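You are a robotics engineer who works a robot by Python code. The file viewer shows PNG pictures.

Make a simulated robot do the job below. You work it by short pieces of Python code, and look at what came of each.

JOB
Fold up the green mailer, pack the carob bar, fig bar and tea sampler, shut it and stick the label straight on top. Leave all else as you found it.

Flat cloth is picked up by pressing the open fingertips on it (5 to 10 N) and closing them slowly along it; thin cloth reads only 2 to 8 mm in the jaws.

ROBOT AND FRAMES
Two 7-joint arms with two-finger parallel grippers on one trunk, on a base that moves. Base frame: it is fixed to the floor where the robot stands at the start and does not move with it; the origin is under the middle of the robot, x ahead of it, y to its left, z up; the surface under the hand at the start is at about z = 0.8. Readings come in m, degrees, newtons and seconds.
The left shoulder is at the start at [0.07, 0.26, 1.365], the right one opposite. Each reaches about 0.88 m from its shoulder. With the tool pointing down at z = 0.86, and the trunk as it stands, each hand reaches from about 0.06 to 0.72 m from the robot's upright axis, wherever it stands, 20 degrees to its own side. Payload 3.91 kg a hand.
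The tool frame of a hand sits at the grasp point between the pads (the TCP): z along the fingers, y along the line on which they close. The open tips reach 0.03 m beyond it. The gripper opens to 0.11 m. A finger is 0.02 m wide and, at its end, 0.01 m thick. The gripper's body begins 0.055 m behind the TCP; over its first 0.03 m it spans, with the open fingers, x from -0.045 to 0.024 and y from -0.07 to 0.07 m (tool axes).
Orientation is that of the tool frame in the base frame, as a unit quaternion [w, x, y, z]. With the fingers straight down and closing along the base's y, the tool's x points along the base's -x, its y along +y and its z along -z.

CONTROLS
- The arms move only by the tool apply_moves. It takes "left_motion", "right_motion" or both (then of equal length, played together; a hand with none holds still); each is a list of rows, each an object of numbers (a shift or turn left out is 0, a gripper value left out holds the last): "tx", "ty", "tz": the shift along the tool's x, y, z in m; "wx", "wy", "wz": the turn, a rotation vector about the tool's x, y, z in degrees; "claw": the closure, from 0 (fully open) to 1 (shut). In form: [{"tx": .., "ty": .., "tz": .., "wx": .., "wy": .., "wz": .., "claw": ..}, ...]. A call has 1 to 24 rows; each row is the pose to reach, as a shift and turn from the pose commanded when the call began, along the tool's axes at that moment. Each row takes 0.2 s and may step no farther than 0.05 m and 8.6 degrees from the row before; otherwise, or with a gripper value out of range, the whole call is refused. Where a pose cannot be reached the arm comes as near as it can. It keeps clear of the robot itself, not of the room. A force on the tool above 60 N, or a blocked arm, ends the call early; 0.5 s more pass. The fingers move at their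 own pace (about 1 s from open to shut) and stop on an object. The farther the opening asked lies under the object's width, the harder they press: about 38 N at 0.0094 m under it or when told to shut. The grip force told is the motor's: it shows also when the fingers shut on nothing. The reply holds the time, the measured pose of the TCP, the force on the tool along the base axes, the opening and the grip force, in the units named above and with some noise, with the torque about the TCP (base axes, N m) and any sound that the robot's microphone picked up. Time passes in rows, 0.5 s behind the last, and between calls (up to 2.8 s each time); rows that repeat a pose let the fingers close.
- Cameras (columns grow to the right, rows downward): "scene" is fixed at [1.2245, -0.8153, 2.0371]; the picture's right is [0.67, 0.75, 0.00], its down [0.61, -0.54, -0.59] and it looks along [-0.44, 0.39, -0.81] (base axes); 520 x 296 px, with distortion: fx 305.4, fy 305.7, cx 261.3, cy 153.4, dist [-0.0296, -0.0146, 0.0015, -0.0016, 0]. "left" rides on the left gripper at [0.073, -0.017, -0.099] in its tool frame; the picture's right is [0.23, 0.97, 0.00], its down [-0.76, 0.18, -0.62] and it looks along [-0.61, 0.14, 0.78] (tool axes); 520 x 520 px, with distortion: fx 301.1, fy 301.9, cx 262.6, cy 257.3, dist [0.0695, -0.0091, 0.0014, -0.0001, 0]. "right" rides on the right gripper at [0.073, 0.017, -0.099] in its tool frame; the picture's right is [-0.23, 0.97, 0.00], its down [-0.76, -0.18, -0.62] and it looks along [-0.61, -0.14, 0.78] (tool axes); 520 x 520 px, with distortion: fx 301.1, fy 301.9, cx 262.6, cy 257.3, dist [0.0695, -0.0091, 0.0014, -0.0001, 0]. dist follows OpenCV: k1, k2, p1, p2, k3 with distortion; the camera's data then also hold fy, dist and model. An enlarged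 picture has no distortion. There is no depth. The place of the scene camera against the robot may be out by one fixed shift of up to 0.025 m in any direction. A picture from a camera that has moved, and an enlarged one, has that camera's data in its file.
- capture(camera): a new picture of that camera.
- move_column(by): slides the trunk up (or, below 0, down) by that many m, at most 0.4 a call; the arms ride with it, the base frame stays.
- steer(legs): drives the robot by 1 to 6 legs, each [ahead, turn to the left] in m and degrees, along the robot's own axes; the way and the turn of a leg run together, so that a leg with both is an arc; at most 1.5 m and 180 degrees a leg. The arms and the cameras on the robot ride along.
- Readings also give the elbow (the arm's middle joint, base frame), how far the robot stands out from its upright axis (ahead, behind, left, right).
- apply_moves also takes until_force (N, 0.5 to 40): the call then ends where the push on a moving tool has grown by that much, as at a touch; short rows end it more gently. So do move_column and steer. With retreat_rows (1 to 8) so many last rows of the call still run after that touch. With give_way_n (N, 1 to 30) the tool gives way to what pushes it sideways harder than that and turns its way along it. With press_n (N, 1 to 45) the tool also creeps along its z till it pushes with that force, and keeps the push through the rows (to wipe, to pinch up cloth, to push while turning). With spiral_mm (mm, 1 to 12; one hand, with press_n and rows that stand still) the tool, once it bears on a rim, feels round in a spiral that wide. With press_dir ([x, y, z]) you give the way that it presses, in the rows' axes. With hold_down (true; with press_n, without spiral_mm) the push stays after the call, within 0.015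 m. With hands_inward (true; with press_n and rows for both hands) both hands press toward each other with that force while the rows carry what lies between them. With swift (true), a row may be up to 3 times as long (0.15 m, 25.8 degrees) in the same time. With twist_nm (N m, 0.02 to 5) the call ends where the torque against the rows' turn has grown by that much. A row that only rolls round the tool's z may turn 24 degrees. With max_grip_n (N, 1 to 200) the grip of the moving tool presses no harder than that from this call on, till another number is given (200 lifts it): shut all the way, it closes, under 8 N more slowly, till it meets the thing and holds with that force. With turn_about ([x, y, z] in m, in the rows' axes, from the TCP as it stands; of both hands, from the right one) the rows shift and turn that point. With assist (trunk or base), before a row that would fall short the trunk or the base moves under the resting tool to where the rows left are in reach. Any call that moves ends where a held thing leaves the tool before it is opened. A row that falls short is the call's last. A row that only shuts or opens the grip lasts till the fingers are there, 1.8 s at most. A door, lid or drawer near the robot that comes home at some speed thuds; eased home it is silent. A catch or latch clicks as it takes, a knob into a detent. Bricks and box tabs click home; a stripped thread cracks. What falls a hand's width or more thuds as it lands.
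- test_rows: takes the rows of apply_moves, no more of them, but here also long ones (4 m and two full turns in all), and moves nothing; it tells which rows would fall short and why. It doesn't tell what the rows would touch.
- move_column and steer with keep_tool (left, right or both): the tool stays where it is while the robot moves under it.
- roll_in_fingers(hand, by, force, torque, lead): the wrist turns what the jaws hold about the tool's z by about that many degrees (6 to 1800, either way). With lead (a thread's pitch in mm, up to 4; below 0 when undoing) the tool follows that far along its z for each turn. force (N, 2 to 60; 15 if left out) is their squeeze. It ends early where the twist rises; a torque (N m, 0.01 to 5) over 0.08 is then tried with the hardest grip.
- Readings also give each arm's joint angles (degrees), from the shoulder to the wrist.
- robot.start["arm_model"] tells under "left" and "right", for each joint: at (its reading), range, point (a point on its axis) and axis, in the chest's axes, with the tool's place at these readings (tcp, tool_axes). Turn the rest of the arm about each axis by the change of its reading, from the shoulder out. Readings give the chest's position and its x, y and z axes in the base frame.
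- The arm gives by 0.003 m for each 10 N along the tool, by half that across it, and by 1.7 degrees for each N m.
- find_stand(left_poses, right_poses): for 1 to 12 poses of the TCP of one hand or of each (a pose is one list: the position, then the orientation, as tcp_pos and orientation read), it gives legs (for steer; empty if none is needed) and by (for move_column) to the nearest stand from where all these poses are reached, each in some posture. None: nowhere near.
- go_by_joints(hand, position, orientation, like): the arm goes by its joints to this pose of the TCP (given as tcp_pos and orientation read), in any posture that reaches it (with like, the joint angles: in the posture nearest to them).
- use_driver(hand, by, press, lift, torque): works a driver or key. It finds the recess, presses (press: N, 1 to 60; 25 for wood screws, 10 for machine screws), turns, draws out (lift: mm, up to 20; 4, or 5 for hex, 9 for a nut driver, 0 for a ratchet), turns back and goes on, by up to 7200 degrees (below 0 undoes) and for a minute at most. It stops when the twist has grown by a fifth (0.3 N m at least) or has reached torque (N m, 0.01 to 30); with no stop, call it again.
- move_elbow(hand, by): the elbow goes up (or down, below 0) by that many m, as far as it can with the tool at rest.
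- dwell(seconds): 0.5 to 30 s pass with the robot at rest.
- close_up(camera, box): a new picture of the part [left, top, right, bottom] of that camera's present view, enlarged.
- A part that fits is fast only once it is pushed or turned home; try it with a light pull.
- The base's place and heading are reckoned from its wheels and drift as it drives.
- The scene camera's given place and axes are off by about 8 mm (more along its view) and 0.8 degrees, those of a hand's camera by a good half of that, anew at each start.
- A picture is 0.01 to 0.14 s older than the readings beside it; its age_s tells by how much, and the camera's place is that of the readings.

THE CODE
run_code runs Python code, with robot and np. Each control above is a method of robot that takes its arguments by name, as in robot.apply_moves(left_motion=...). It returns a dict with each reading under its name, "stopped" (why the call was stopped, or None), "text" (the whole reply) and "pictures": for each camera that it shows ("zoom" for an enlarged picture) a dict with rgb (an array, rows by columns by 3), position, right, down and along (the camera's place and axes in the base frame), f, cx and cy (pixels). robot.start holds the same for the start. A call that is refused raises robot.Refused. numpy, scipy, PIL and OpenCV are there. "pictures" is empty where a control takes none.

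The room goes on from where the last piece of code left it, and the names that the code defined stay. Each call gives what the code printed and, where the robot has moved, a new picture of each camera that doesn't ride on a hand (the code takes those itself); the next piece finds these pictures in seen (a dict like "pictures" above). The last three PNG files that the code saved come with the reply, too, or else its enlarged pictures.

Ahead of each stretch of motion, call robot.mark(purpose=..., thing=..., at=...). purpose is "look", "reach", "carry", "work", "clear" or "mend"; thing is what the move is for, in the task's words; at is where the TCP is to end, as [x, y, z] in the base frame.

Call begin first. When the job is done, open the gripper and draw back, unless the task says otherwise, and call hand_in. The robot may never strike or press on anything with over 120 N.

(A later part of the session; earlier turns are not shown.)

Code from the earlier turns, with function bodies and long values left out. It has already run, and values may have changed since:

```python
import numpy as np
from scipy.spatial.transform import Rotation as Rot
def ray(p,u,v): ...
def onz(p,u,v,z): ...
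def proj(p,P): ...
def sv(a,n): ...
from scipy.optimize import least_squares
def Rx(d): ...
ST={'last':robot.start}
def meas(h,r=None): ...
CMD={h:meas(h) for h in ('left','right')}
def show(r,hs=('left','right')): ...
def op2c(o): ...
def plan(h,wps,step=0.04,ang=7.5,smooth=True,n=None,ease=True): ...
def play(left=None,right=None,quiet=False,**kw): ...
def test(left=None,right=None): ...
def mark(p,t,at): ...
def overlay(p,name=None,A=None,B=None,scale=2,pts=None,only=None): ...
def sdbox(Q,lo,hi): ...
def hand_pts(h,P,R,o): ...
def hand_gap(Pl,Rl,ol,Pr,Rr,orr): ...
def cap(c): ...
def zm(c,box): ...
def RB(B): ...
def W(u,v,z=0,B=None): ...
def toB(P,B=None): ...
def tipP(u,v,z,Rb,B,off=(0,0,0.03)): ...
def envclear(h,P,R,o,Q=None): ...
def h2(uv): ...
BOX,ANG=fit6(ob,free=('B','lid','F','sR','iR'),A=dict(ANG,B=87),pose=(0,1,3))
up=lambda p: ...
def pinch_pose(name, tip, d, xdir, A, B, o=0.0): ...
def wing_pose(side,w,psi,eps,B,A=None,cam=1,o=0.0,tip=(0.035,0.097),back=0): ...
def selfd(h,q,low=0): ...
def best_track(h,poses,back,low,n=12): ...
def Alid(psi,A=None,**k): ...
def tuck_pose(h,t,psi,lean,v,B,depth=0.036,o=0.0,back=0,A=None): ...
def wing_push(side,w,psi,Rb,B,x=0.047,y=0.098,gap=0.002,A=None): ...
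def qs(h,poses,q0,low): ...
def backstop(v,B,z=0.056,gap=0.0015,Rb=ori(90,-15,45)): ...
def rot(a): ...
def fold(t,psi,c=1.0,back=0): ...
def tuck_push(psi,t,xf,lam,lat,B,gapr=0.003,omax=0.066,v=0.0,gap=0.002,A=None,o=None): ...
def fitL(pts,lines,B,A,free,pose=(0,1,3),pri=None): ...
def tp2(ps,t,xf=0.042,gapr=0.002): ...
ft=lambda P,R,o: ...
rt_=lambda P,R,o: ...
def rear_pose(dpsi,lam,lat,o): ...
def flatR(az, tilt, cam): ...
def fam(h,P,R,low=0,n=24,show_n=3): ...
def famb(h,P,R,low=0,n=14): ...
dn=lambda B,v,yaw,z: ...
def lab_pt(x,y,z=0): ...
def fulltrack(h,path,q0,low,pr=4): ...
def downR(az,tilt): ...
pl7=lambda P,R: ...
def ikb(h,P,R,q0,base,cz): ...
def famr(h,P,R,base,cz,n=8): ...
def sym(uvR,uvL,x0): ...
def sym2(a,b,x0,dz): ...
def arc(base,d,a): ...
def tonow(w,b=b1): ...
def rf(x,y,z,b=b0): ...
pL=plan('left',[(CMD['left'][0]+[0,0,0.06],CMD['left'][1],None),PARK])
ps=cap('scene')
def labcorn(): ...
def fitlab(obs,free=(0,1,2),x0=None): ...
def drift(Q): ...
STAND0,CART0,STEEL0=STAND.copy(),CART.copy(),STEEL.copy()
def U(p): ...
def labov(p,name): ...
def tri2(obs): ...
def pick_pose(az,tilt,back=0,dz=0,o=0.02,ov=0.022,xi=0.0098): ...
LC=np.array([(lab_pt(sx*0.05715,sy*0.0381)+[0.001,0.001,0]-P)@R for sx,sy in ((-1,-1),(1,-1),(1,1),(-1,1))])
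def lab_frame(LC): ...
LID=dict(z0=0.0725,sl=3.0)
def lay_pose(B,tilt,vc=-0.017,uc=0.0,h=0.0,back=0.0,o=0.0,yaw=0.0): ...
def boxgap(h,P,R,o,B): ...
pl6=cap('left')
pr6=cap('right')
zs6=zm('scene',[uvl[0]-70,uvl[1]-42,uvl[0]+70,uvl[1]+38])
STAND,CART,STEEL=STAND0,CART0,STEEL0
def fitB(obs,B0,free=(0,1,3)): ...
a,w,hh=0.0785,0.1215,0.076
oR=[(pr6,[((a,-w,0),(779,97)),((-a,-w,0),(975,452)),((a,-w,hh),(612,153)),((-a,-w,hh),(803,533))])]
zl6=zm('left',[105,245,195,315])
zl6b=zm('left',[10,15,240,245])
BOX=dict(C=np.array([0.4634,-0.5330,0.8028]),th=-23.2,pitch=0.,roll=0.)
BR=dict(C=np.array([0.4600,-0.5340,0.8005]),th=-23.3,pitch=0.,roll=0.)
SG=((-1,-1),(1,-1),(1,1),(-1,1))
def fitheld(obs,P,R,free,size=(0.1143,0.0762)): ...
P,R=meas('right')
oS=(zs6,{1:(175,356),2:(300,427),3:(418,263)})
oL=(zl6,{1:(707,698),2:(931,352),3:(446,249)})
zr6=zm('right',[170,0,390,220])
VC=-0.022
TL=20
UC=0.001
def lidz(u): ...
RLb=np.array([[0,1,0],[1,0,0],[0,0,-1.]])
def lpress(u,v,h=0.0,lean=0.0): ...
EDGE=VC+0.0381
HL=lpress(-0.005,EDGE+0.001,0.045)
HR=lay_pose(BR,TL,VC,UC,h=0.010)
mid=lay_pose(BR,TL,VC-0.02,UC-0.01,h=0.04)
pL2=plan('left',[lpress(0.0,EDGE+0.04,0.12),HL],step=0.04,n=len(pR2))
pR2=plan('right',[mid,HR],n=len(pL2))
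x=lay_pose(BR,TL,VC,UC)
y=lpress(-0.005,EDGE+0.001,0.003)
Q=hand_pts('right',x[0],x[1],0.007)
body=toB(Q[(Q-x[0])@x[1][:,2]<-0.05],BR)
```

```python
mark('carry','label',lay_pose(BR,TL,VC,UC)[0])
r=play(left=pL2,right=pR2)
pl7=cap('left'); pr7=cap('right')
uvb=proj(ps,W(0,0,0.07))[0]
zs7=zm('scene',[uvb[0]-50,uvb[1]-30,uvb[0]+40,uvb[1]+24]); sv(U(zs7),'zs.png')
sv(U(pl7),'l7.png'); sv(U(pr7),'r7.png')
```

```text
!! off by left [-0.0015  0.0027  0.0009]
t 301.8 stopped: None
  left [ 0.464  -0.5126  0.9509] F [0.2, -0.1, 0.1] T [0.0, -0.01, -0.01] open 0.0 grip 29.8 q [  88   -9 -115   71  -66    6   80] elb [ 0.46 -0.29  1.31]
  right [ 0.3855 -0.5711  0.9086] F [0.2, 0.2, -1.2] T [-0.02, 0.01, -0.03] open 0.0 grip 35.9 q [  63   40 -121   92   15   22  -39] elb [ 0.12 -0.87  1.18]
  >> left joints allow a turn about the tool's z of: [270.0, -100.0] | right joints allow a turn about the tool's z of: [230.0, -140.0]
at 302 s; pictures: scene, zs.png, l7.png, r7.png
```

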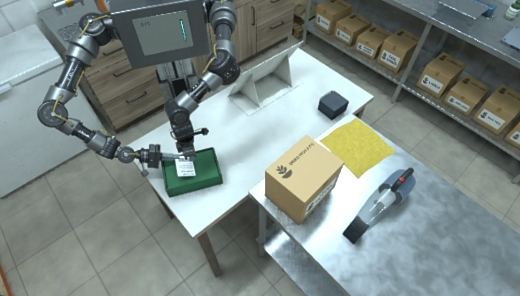

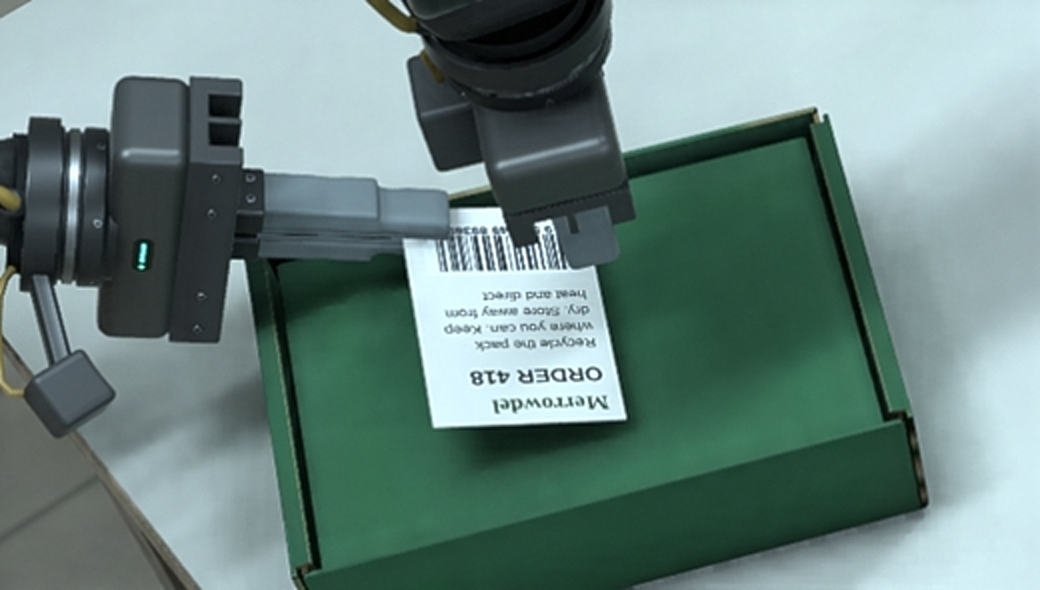

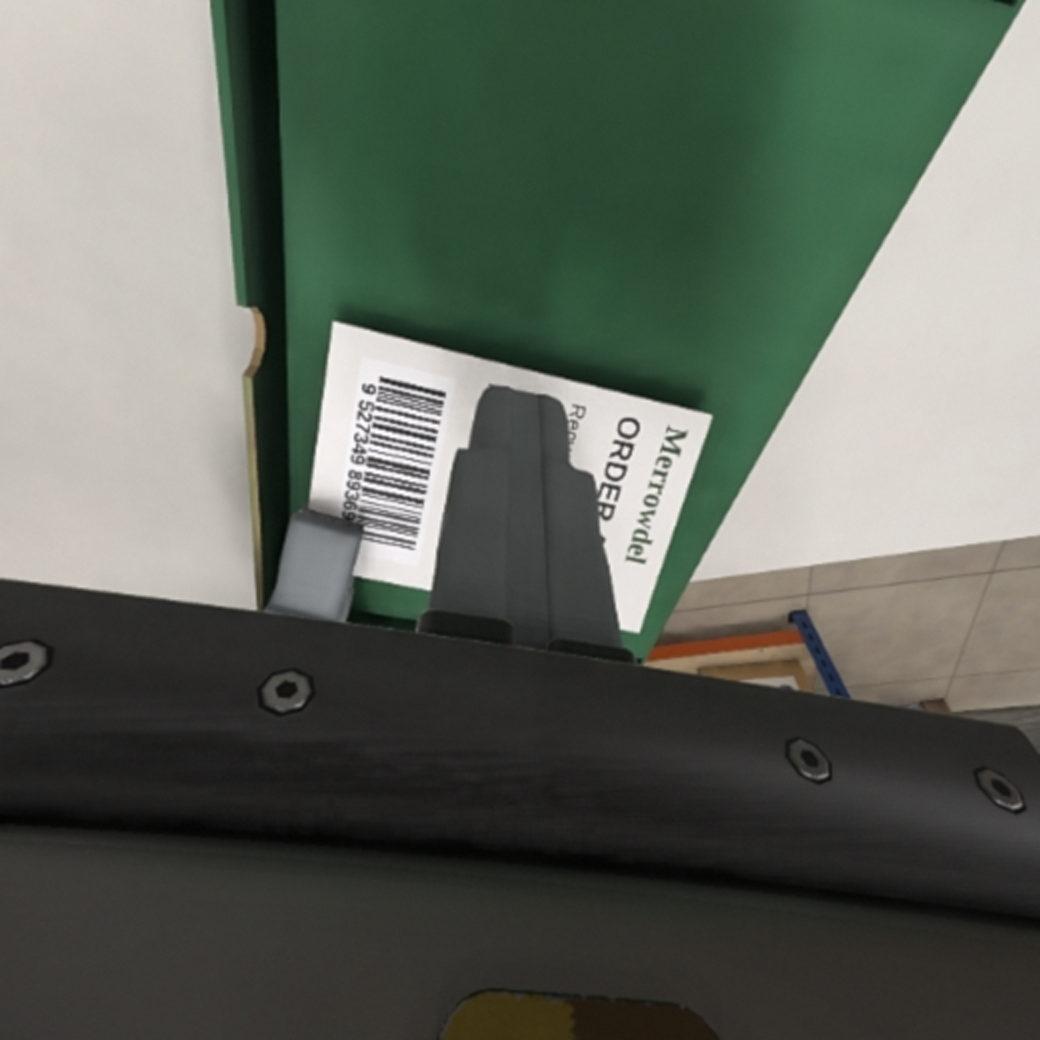

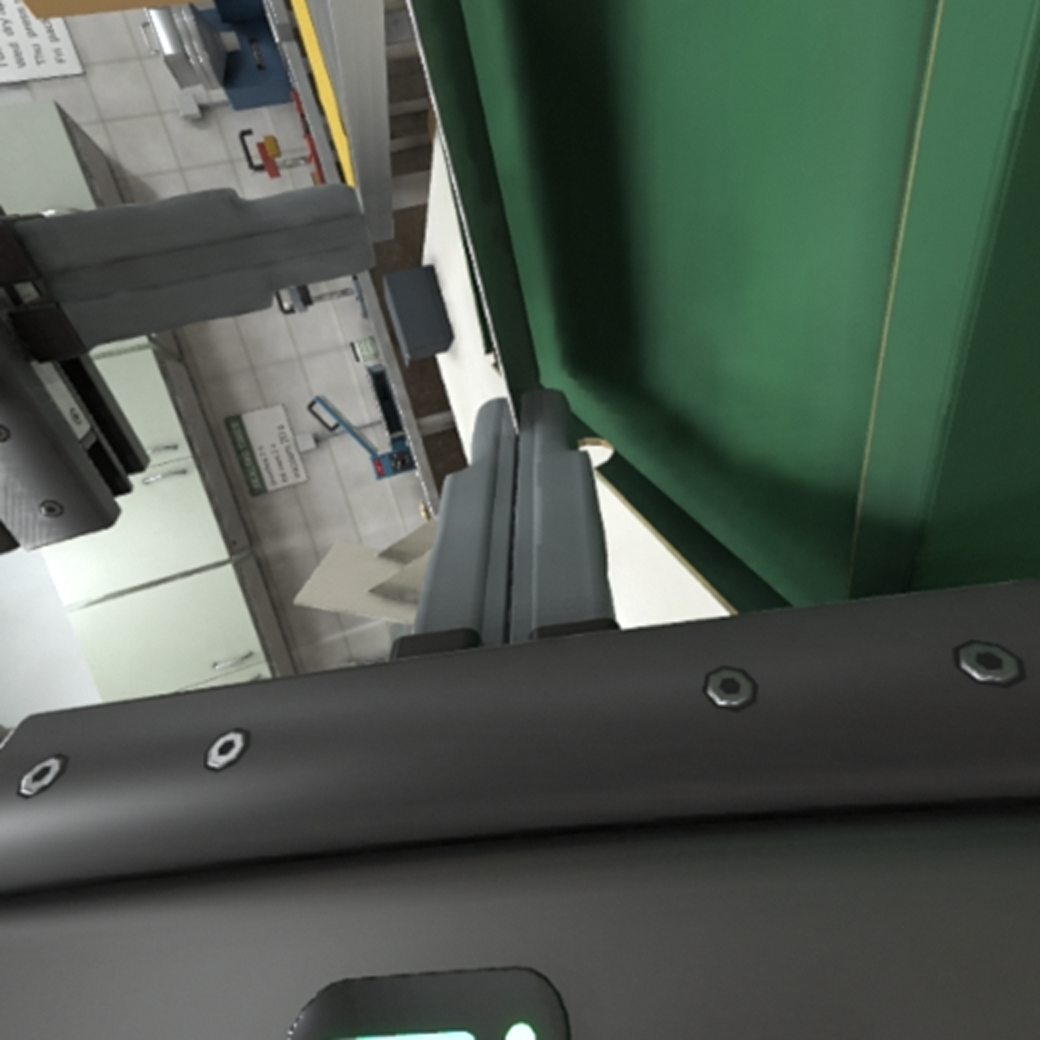

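```python
P,R=meas('right')
oS7=(zs7,{1:(433,428),2:(626,420)}); oL7=(pl7,{1:(640,632),2:(713,414),3:(333,321)})
Cw=P+fitheld([oS7,oL7],P,R,(0,1,2,3,4,5))@R.T
CwL=P+fitheld([oL7],P,R,(0,1,2,4,5))@R.T
for C_ in (Cw,CwL,P+LC@R.T):
    L=toB(C_); print(np.round(L,4),'yaw %.2f'%np.degrees(np.arctan2(*(L[2]-L[3])[[1,0]])),'slope %.2f'%np.degrees(np.arctan2(*(L[2]-L[3])[[2,0]])))
for nm,uvs,z in (('hinge',[(1020,7),(860,283),(697,570)],0.076),('lid front',[(277,5),(285,250),(290,520)],0.069),('front wall',[(212,5),(236,300),(255,600)],0.075)):
    Q=np.array([toB(onz(pl7,*h2(u_),BOX['C'][2]+z)) for u_ in uvs]); print(nm,np.round(Q[:,:2],4).tolist(),'yaw %.2f'%np.degrees(np.arctan2(Q[-1,0]-Q[0,0],Q[0,1]-Q[-1,1])))
oS_=[(zs7,[((-a,w,hh),(828,116)),((a,w,hh),(912,416)),((a,-w,hh),(293,581)),((a,w,0),(928,507))])]
BS=fitB(oS_,BOX)
L=toB(Cw,BS); print('in scene box',np.round(L,4),'yaw %.2f'%np.degrees(np.arctan2(*(L[2]-L[3])[[1,0]])))
zr7=zm('right',[190,0,400,210]); sv(U(zr7),'zr7.png')
sv(overlay(pl7,A=ANG,only=['lid']),'ov7.png')
```

```text
[ 0.0003  0.0024  0.0029 -1.6489  6.6142 -0.4859  0.1143  0.0762] [ 1.4 -0.2  1.3  0.4  0.  -0.2 -0.3  0.8  0.   0. ]
[-0.0013  0.0025 -0.0009  0.     -0.4048  0.2363  0.1143  0.0762] [-0.  0.  0. -0.  0.  0.]
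[[-0.0624 -0.0519  0.1118]
 [ 0.0516 -0.0581  0.1062]
 [ 0.054   0.0128  0.0783]
 [-0.06    0.019   0.084 ]] yaw -3.10 slope -2.84
[[-0.0634 -0.0567  0.1008]
 [ 0.0507 -0.0566  0.1078]
 [ 0.0522  0.0151  0.082 ]
 [-0.0618  0.015   0.075 ]] yaw 0.04 slope 3.48
[[-0.0624 -0.0583  0.1028]
 [ 0.0518 -0.059   0.1092]
 [ 0.0536  0.0126  0.0834]
 [-0.0605  0.0133  0.0771]] yaw -0.32 slope 3.18
hinge [[0.0757, 0.1131], [0.0765, 0.0575], [0.0776, -0.0519]] yaw 0.67
lid front [[-0.0761, 0.0789], [-0.076, 0.0289], [-0.0757, -0.0671]] yaw 0.17
front wall [[-0.0872, 0.0759], [-0.0873, 0.0146], [-0.0871, -0.1062]] yaw 0.04
[ 0.4667 -0.5371  0.8028] th -23.28 [-0.7  0.5 -0.7 -0.   1.4 -0.8 -0.2  0.6]
in scene box [[-0.067  -0.0496  0.1118]
 [ 0.047  -0.0556  0.1062]
 [ 0.0494  0.0153  0.0783]
 [-0.0646  0.0213  0.084 ]] yaw -3.02
at 302 s; pictures: zr7.png, ov7.png
```

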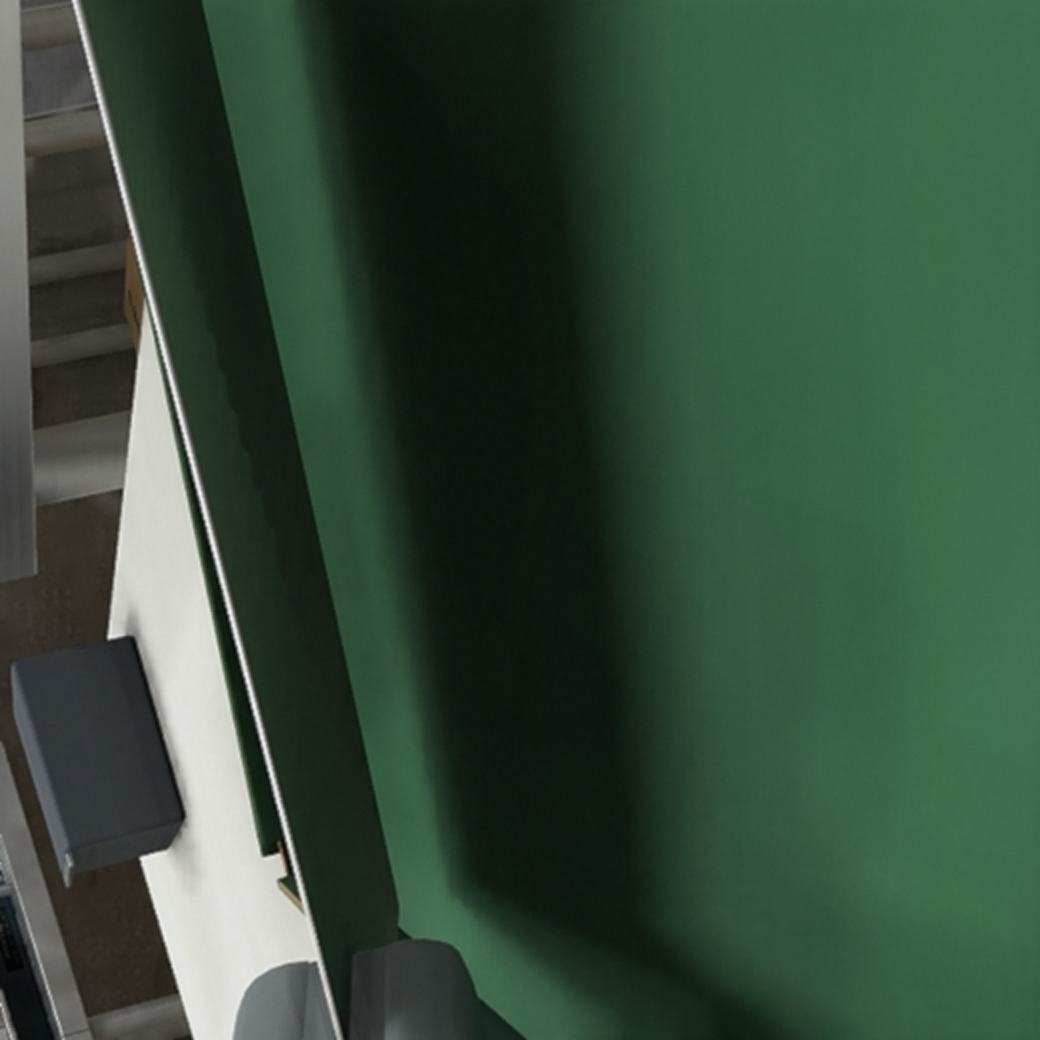

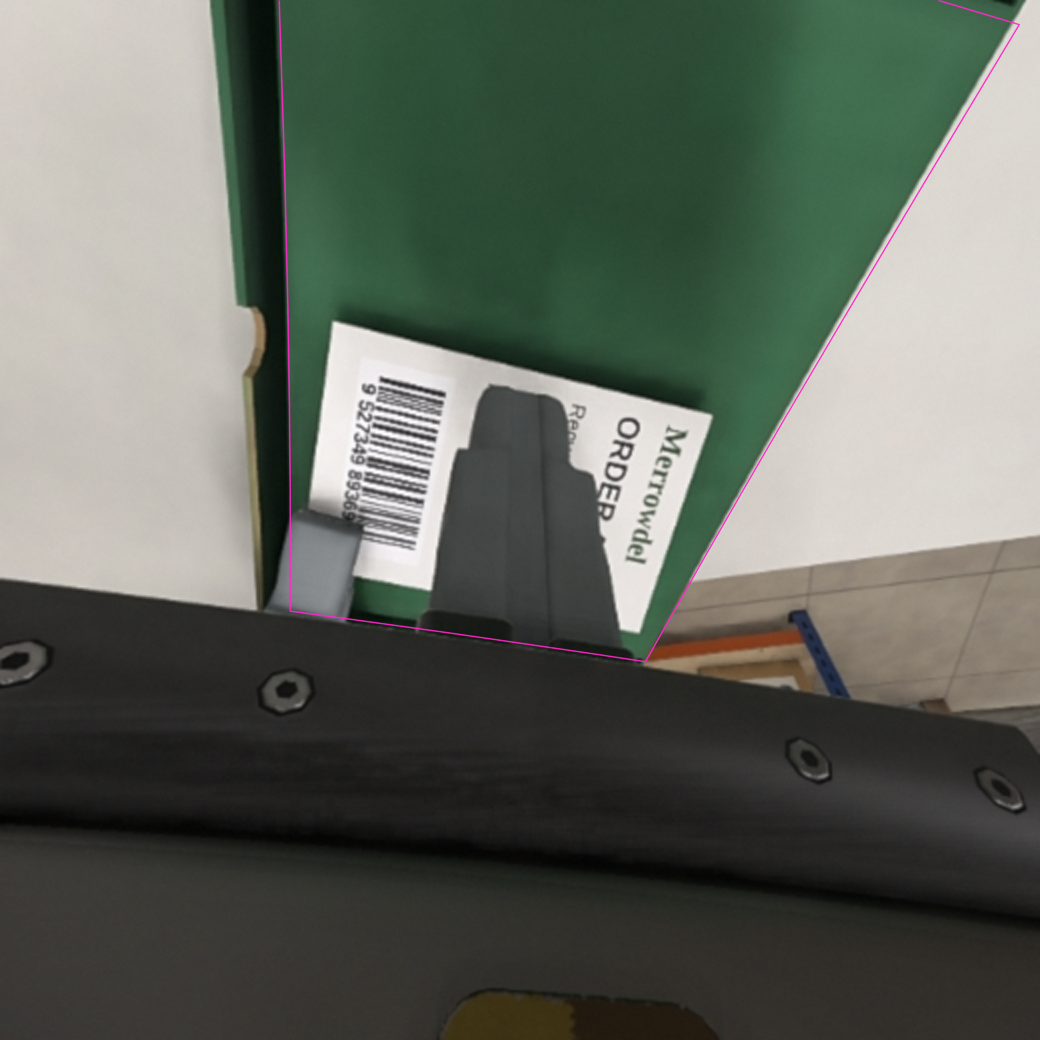

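```python
for nm,uvs in (('lab right',[((405,240),0.1008+0.0015),((433,428),0.1078)]),('lab left',[((597,267),0.0765),((626,420),0.082)]),('wall L',[((828,116),0.076),((912,416),0.076)]),('wall R',[((247,262),0.076),((293,581),0.076)])):
    Q=np.array([toB(onz(zs7,*h2(u_),BOX['C'][2]+z)) for u_,z in uvs]); print(nm,np.round(Q[:,:2],4).tolist(),'yaw %.2f'%np.degrees(np.arctan2(Q[1,1]-Q[0,1],Q[1,0]-Q[0,0])))
print('left tip now',np.round(toB(meas('left')[0]+meas('left')[1][:,2]*0.03),4))
TR=lay_pose(BR,TL,VC,UC+0.005,h=0.0035,yaw=0.3); TLp=lpress(-0.002,0.0155,0.011)
print(np.round(TR[0]-CMD['right'][0],4),np.round(TLp[0]-CMD['left'][0],4))
mark('carry','label',TR[0])
r=play(left=plan('left',[TLp],n=4),right=plan('right',[TR],n=4))
pl8=cap('left'); sv(U(pl8),'l8.png'); zr8=zm('right',[190,0,400,210]); sv(U(zr8),'zr8.png')
print('left tip',np.round(toB(meas('left')[0]+meas('left')[1][:,2]*0.03),4)); P,R=meas('right'); print(np.round(toB(P+LC@R.T),4))
```

```text
lab right [[-0.0448, -0.0587], [0.0523, -0.0608]] yaw -1.29
lab left [[-0.0265, 0.0124], [0.0546, 0.0104]] yaw -1.41
wall L [[-0.0745, 0.1211], [0.0838, 0.1204]] yaw -0.27
wall R [[-0.0736, -0.126], [0.084, -0.1272]] yaw -0.45
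left tip now [-0.0074  0.019   0.1181]
[ 0.0049 -0.0024 -0.0062] [ 0.0021 -0.0027 -0.0338]
  !! off by left [-0.0013  0.0028  0.0008]
t 303.0 stopped: None
  left [ 0.4664 -0.5152  0.917 ] F [0.6, -0.2, 0.2] T [0.02, 0.03, -0.03] open 0.0 grip 29.6 q [  84  -11 -118   65  -64    6   77] elb [ 0.45 -0.3   1.29]
  right [ 0.3912 -0.5724  0.9031] F [-0.5, -0.3, -0.6] T [-0.01, 0.0, 0.0] open 0.0 grip 35.3 q [  63   40 -120   90   15   24  -39] elb [ 0.12 -0.86  1.18]
  >> left joints allow a turn about the tool's z of: [270.0, -110.0] | right joints allow a turn about the tool's z of: [250.0, -140.0]
left tip [-0.0042  0.0176  0.0842]
[[-0.0567 -0.0573  0.0973]
 [ 0.0574 -0.0568  0.1033]
 [ 0.0585  0.0148  0.0776]
 [-0.0557  0.0143  0.0716]]
at 303 s; pictures: scene, l8.png, zr8.png
```

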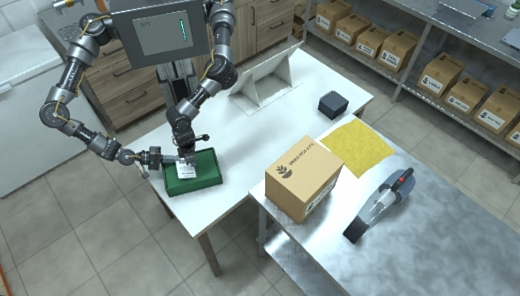

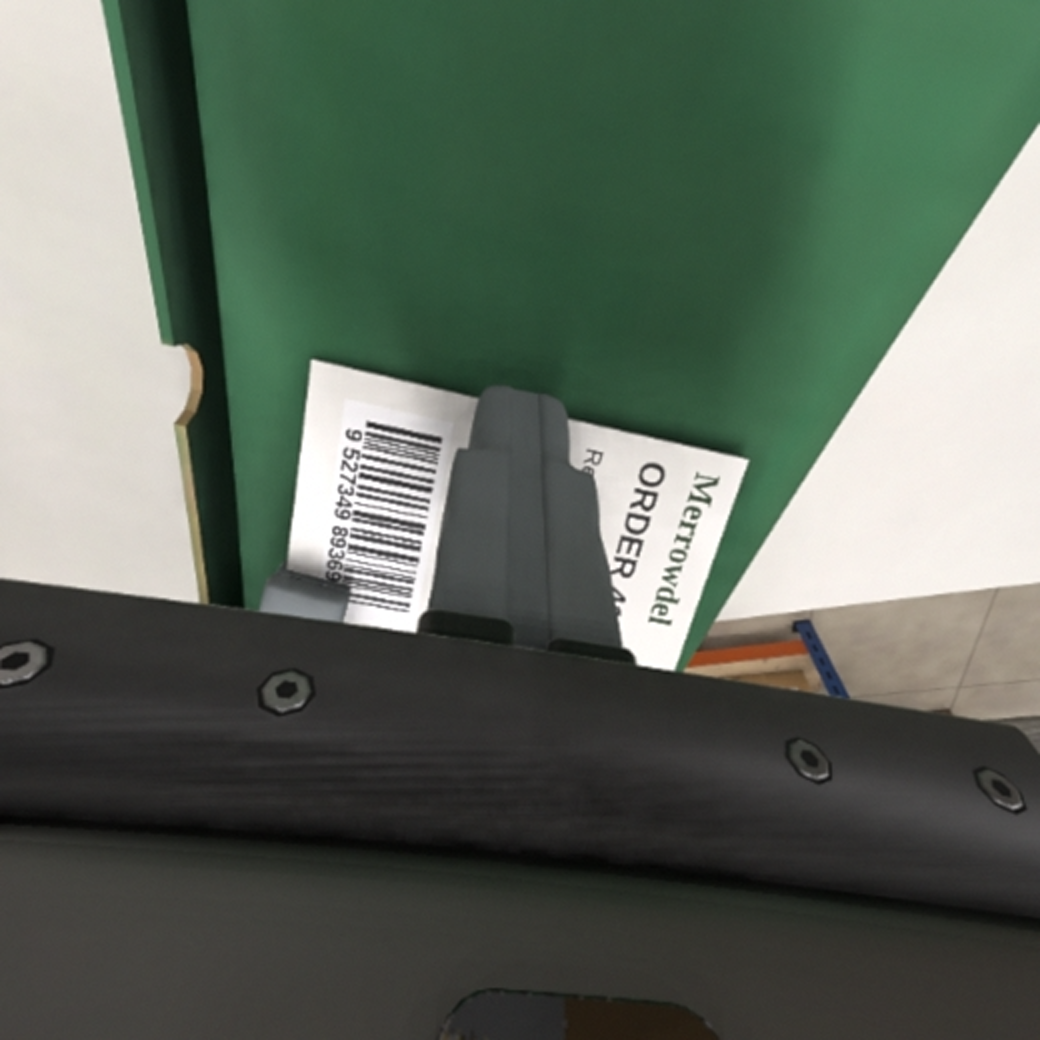

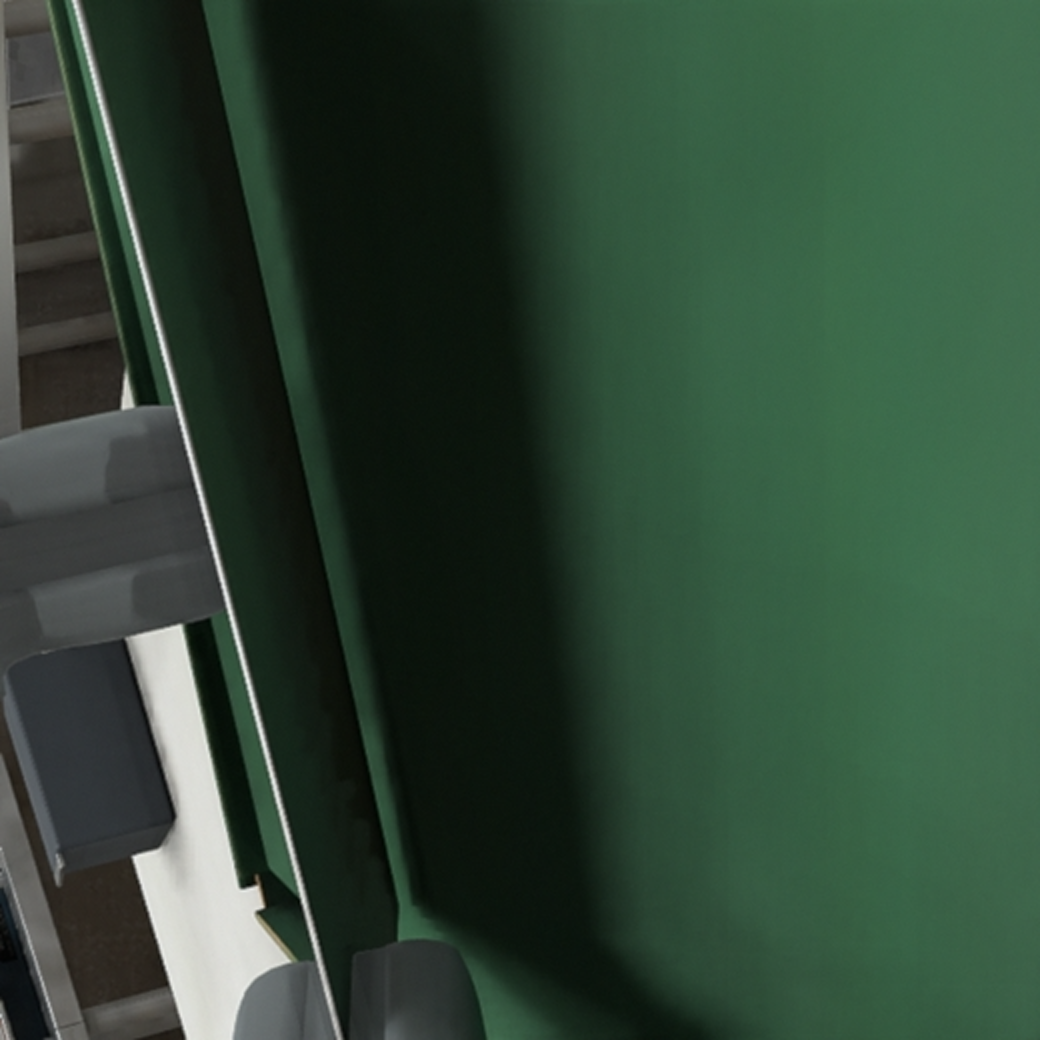

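```python
LID['sl']=2.0
TR=lay_pose(BR,TL,VC,UC+0.005,h=0.0007,yaw=0.4); LID['sl']=3.0
Pl,Rl_=CMD['left']; TLp=(Pl+RB(BOX)@np.array([0,-0.004,-0.004]),Rl_,1.0)
mark('carry','label',TR[0])
r=play(left=plan('left',[TLp],n=2),right=plan('right',[TR],n=2))
zr9=zm('right',[190,0,400,210])
mark('work','label',TLp[0]-[0,0,0.006])
P,R=CMD['left']
r=play(left=[(P,R,None)]*5,press_n=4,hold_down=True); show(r,('right',))
print('left tip',np.round(toB(meas('left')[0]+meas('left')[1][:,2]*0.03),4))
pl9=cap('left'); sv(U(pl9),'l9.png'); zr10=zm('right',[190,0,400,210]); sv(np.hstack([zr9['rgb'],zr10['rgb']]),'zr9.png')
zs9=zm('scene',[uvb[0]-50,uvb[1]-30,uvb[0]+40,uvb[1]+24]); sv(U(zs9),'zs.png')
```

```text
t 303.7 stopped: None
  left [ 0.4664 -0.5215  0.9136] F [-0.8, -0.1, -0.3] T [0.02, 0.02, 0.01] open 0.0 grip 29.2 q [  84  -12 -118   63  -63    6   76] elb [ 0.45 -0.31  1.28]
  right [ 0.3918 -0.5746  0.9014] F [-0.6, -1.2, 1.2] T [0.12, -0.01, -0.01] open 0.0 grip 35.2 q [  63   39 -120   89   14   24  -38] elb [ 0.13 -0.86  1.18]
  >> left joints allow a turn about the tool's z of: [270.0, -110.0] | right joints allow a turn about the tool's z of: [230.0, -140.0]
t 304.9 stopped: None
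  left [ 0.4659 -0.5207  0.908 ] F [-0.6, 0.5, 4.1] T [-0.04, -0.04, -0.02] open 0.0 grip 29.6 q [  83  -12 -118   62  -63    6   76] elb [ 0.45 -0.31  1.28]
  >> left joints allow a turn about the tool's z of: [270.0, -110.0]
t 304.9 stopped: None
  right [ 0.3914 -0.5745  0.9009] F [0.2, -1.0, 1.4] T [0.14, 0.05, -0.12] open 0.0 grip 35.4 q [  63   39 -120   89   15   24  -38] elb [ 0.13 -0.86  1.18]
  >> left joints allow a turn about the tool's z of: [270.0, -110.0]
left tip [-0.0024  0.0124  0.0752]
at 305 s; pictures: scene, l9.png, zr9.png, zs.png
```

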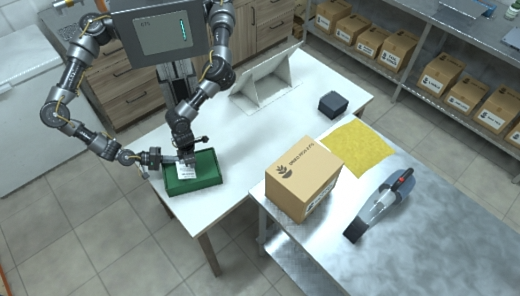

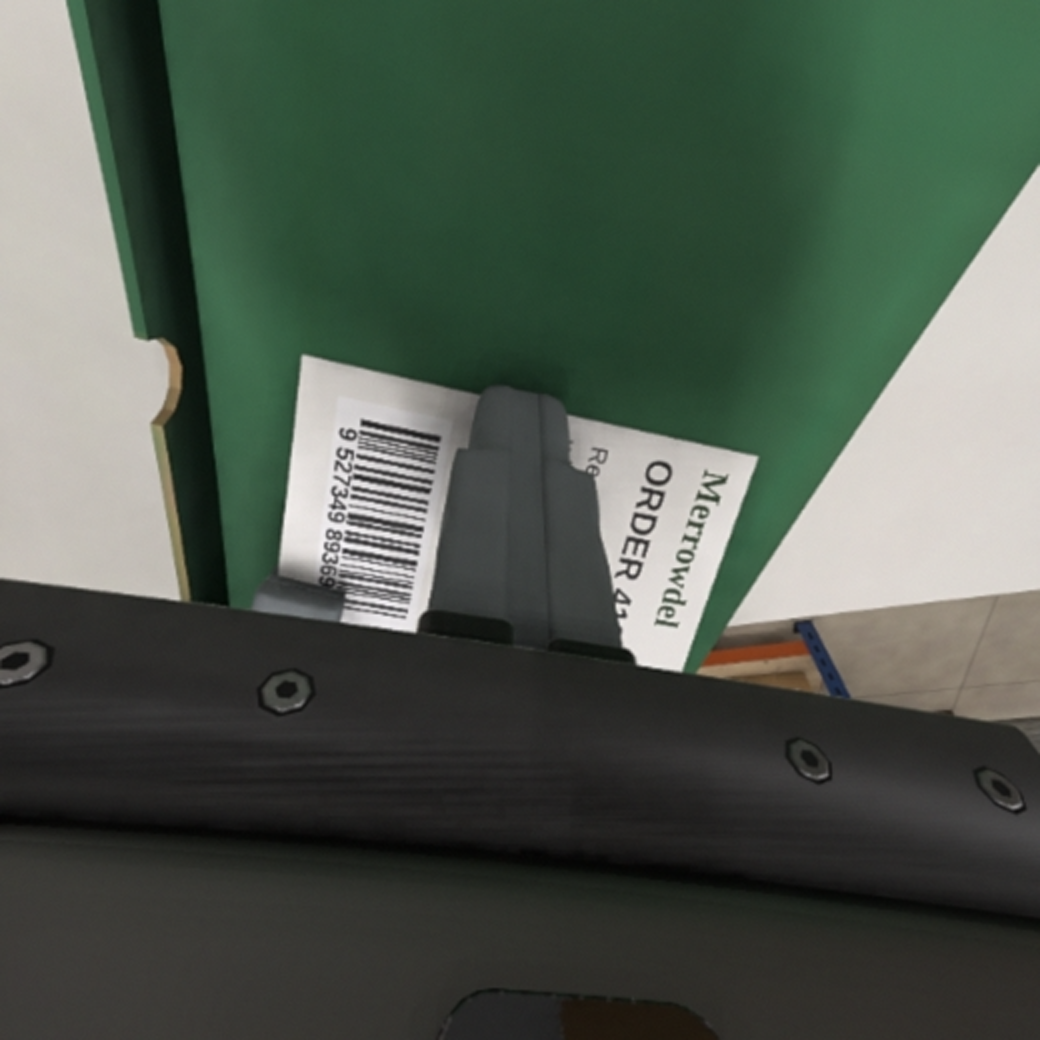

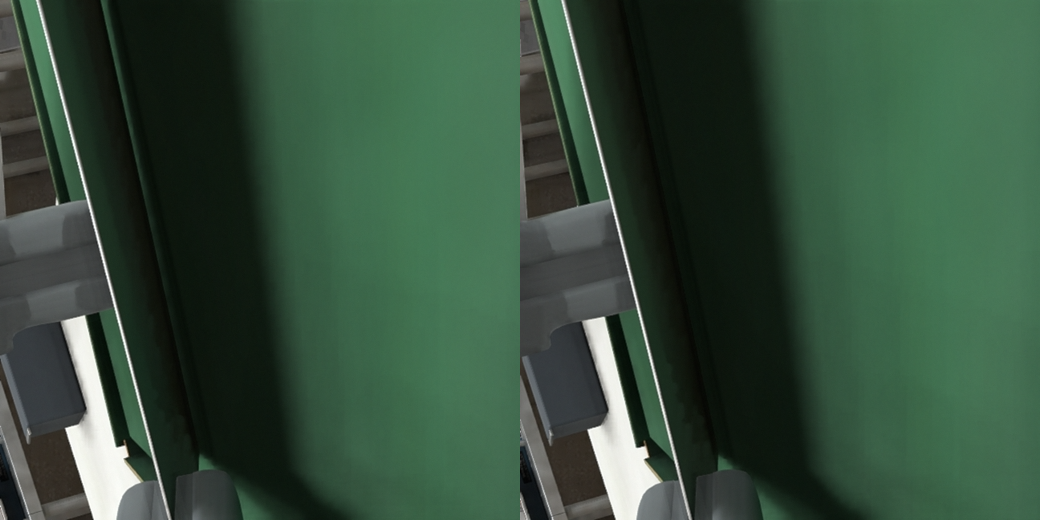

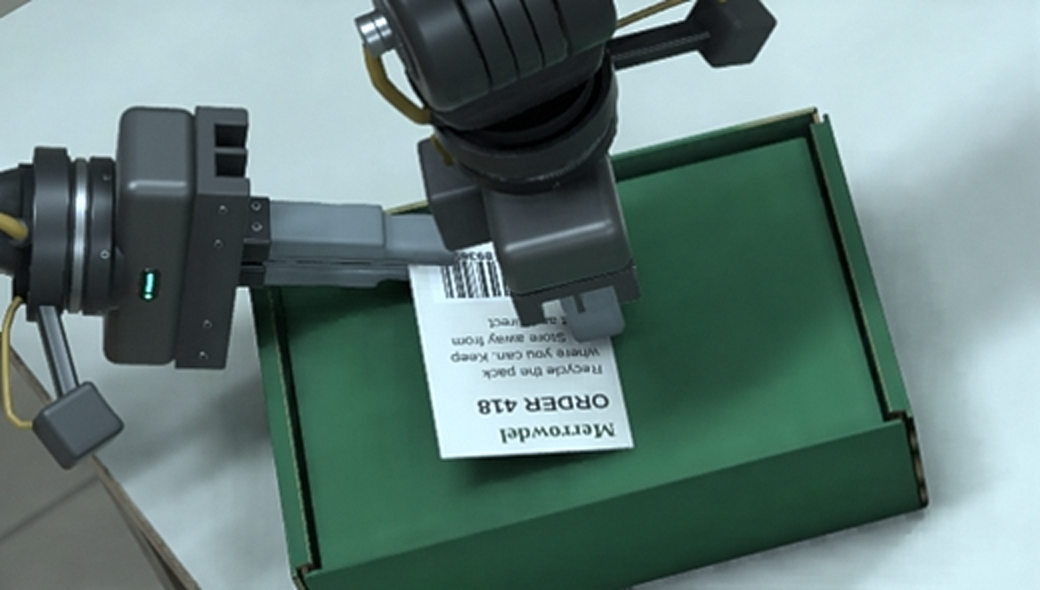

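```python
def onlid(p,uv,sl=2.5,z0=0.0725,B=None):
    B=B or BOX; o,w=ray(p,*h2(uv)); o=toB(o,B); w=RB(B).T@w; k=np.tan(np.radians(sl)); t=(z0+k*o[0]-o[2])/(w[2]-k*w[0]); return o+t*w
for sl in (2,3):
    A_,B_=onlid(pl9,(302,355),sl),onlid(pl9,(757,457),sl); print(sl,np.round(A_,4),np.round(B_,4),'len %.4f yaw %.2f'%(np.linalg.norm(A_-B_),np.degrees(np.arctan2(B_[1]-A_[1],B_[0]-A_[0]))))
A_,B_=onlid(pl9,(160,5)),onlid(pl9,(229,590)); print('front',np.round(A_,4),np.round(B_,4),np.degrees(np.arctan2(B_[0]-A_[0],A_[1]-B_[1])))
A_,B_=onlid(zs9,(614,340)),onlid(zs9,(633,447)); print('scene',np.round(A_,4),np.round(B_,4),np.degrees(np.arctan2(B_[1]-A_[1],B_[0]-A_[0])))
P,R=CMD['right']; hb=R[:,2]*[1,1,0]; hb/=np.linalg.norm(hb); c7=op2c(0.007); upv=np.array([0,0,1.])
wp=[(P+upv*0.0005,R,c7),(P+upv*0.0005,R,c7),(P-hb*0.006+upv*0.001,R,c7),(P-hb*0.014+upv*0.0015,R,c7),(P-hb*0.022+upv*0.0015,R,c7),(P-hb*0.030+upv*0.002,R,c7),(P-hb*0.045+upv*0.012,R,c7),(P-hb*0.065+upv*0.03,R,op2c(0.015)),(P-hb*0.085+upv*0.05,R,op2c(0.03)),(P-hb*0.095+upv*0.06,R,op2c(0.04))]
for x in wp:
    Q=toB(hand_pts('right',x[0],x[1],0.11*(1-x[2])),BR); wall=sdbox(Q,(-0.080,-0.1215,0),(0.080,-0.110,0.076)).min(); m=(Q[:,1]>-0.11)
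    print('wall %.4f'%wall,'lid %.4f'%((Q[m,2]-lidz(Q[m,0])).min() if m.any() else 9), 'tip v %.3f'%toB(x[0]+x[1][:,2]*0.03,BR)[1])
rt=test(right=wp)
```

```text
2 [-0.0542  0.0156  0.0706] [0.0564 0.0158 0.0745] len 0.1107 yaw 0.09
3 [-0.0545  0.0151  0.0696] [0.0558 0.0163 0.0754] len 0.1104 yaw 0.62
front [-0.0757  0.0698  0.0692] [-0.0751 -0.0672  0.0692] 0.26973657174284943
scene [0.009  0.0124 0.0729] [0.0636 0.0104 0.0753] -2.062975894600634
wall 0.0102 lid 0.0076 tip v -0.035
wall 0.0102 lid 0.0076 tip v -0.035
wall 0.0162 lid 0.0082 tip v -0.041
wall 0.0169 lid 0.0087 tip v -0.049
wall 0.0147 lid 0.0087 tip v -0.057
wall 0.0117 lid 0.0093 tip v -0.065
wall 0.0173 lid 0.0194 tip v -0.080
wall 0.0276 lid 0.0337 tip v -0.100
wall 0.0405 lid 9.0000 tip v -0.120
wall 0.0487 lid 9.0000 tip v -0.130
TEST 10 rows: every row is in reach
at 305 s; pictures: scene
```

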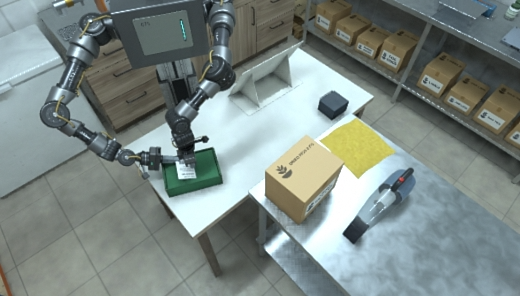

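```python
from scipy.ndimage import map_coordinates
def edgefit(p,a,b,n=30,wd=5,ch=None):
    g=p['rgb'].astype(float); g=g.mean(2) if ch is None else g[...,ch]
    a,b=np.array(h2(a),float),np.array(h2(b),float); d=(b-a)/np.linalg.norm(b-a); nn=np.array([-d[1],d[0]]); s=np.linspace(-wd,wd,81); out=[]
    for t in np.linspace(0,1,n):
        c=a+(b-a)*t; pr=np.mean([map_coordinates(g,[(c[1]+k*d[1]+s*nn[1]),(c[0]+k*d[0]+s*nn[0])],order=1) for k in (-1,0,1)],0)
        gr=np.abs(np.gradient(pr)); wgt=np.maximum(gr-0.5*gr.max(),0); out.append((c+nn*(wgt@s/wgt.sum()))*2+0.5)
    return np.array(out)
def lyaw(Q,axis):
    Q=np.array(Q); k=np.polyfit(Q[:,0],Q[:,1],1) if axis=='u' else np.polyfit(Q[:,1],Q[:,0],1)
    res=(Q[:,1]-np.polyval(k,Q[:,0])) if axis=='u' else (Q[:,0]-np.polyval(k,Q[:,1]))
    return 'yaw %.2f at %.4f rms %.5f'%(np.degrees(np.arctan(k[0]))*(1 if axis=='u' else -1),k[1],res.std())
print('lab left ',lyaw([onlid(zs9,u_) for u_ in edgefit(zs9,(615,346),(632,441),wd=3)],'u'))
print('lab right',lyaw([onlid(zs9,u_,z0=0.0985) for u_ in edgefit(zs9,(415,290),(440,450),wd=3)],'u'))
print('wall L outer',lyaw([onlid(zs9,u_,0,0.076) for u_ in edgefit(zs9,(832,128),(873,270),wd=3)],'u'))
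print('lid L edge',lyaw([onlid(zs9,u_) for u_ in edgefit(zs9,(809,148),(883,410),wd=2.5)],'u'))
print('lid R edge',lyaw([onlid(zs9,u_) for u_ in edgefit(zs9,(284,310),(318,555),wd=2.5)],'u'))
print('L cam lab',lyaw([onlid(pl9,u_) for u_ in np.vstack([edgefit(pl9,(310,357),(470,392),wd=3),edgefit(pl9,(580,417),(750,455),wd=3)])],'u'))
print('L cam front',lyaw([onlid(pl9,u_) for u_ in edgefit(pl9,(161,10),(228,580),wd=3)],'v'))
print('L cam hinge',lyaw([onlid(pl9,u_) for u_ in edgefit(pl9,(1030,178),(735,620),wd=6)],'v'))
```

```text
lab left  yaw -0.42 at 0.0110 rms 0.00005
lab right yaw -0.41 at -0.0604 rms 0.00005
wall L outer yaw -0.18 at 0.1209 rms 0.00005
lid L edge yaw 0.21 at 0.1100 rms 0.00025
lid R edge yaw -0.25 at -0.1157 rms 0.00017
L cam lab yaw 0.38 at 0.0159 rms 0.00003
L cam front yaw 0.24 at -0.0757 rms 0.00005
L cam hinge yaw 0.24 at 0.0747 rms 0.00038
at 305 s; pictures: none, as the robot has not moved
```

```python
mark('clear','label',wp[-1][0])
r=play(right=wp[1:]); show(r,('left',))
print('left tip',np.round(toB(meas('left')[0]+meas('left')[1][:,2]*0.03),4))
pl10=cap('left'); sv(U(pl10),'l10.png'); pr10=cap('right'); sv(U(pr10),'r10.png')
zs10=zm('scene',[uvb[0]-50,uvb[1]-30,uvb[0]+40,uvb[1]+24]); sv(U(zs10),'zs.png')
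```

```text
!! off by right [-0.0037 -0.0012  0.0007]
t 307.7 stopped: None
  right [ 0.3435 -0.6583  0.9615] F [0.3, 0.0, -0.5] T [0.01, 0.0, 0.02] open 0.0402 grip 0.3 q [  72   54 -124   98   11   31  -39] elb [ 0.06 -0.91  1.24]
  >> right joints allow a turn about the tool's z of: [220.0, -140.0]
t 307.7 stopped: None
  left [ 0.4676 -0.5207  0.9057] F [0.9, -0.8, 4.1] T [-0.07, -0.04, 0.02] open 0.0 grip 29.6 q [  83  -12 -119   62  -62    6   76] elb [ 0.45 -0.31  1.27]
  >> right joints allow a turn about the tool's z of: [220.0, -140.0]
left tip [-0.0008  0.013   0.0729]
at 308 s; pictures: scene, l10.png, r10.png, zs.png
```

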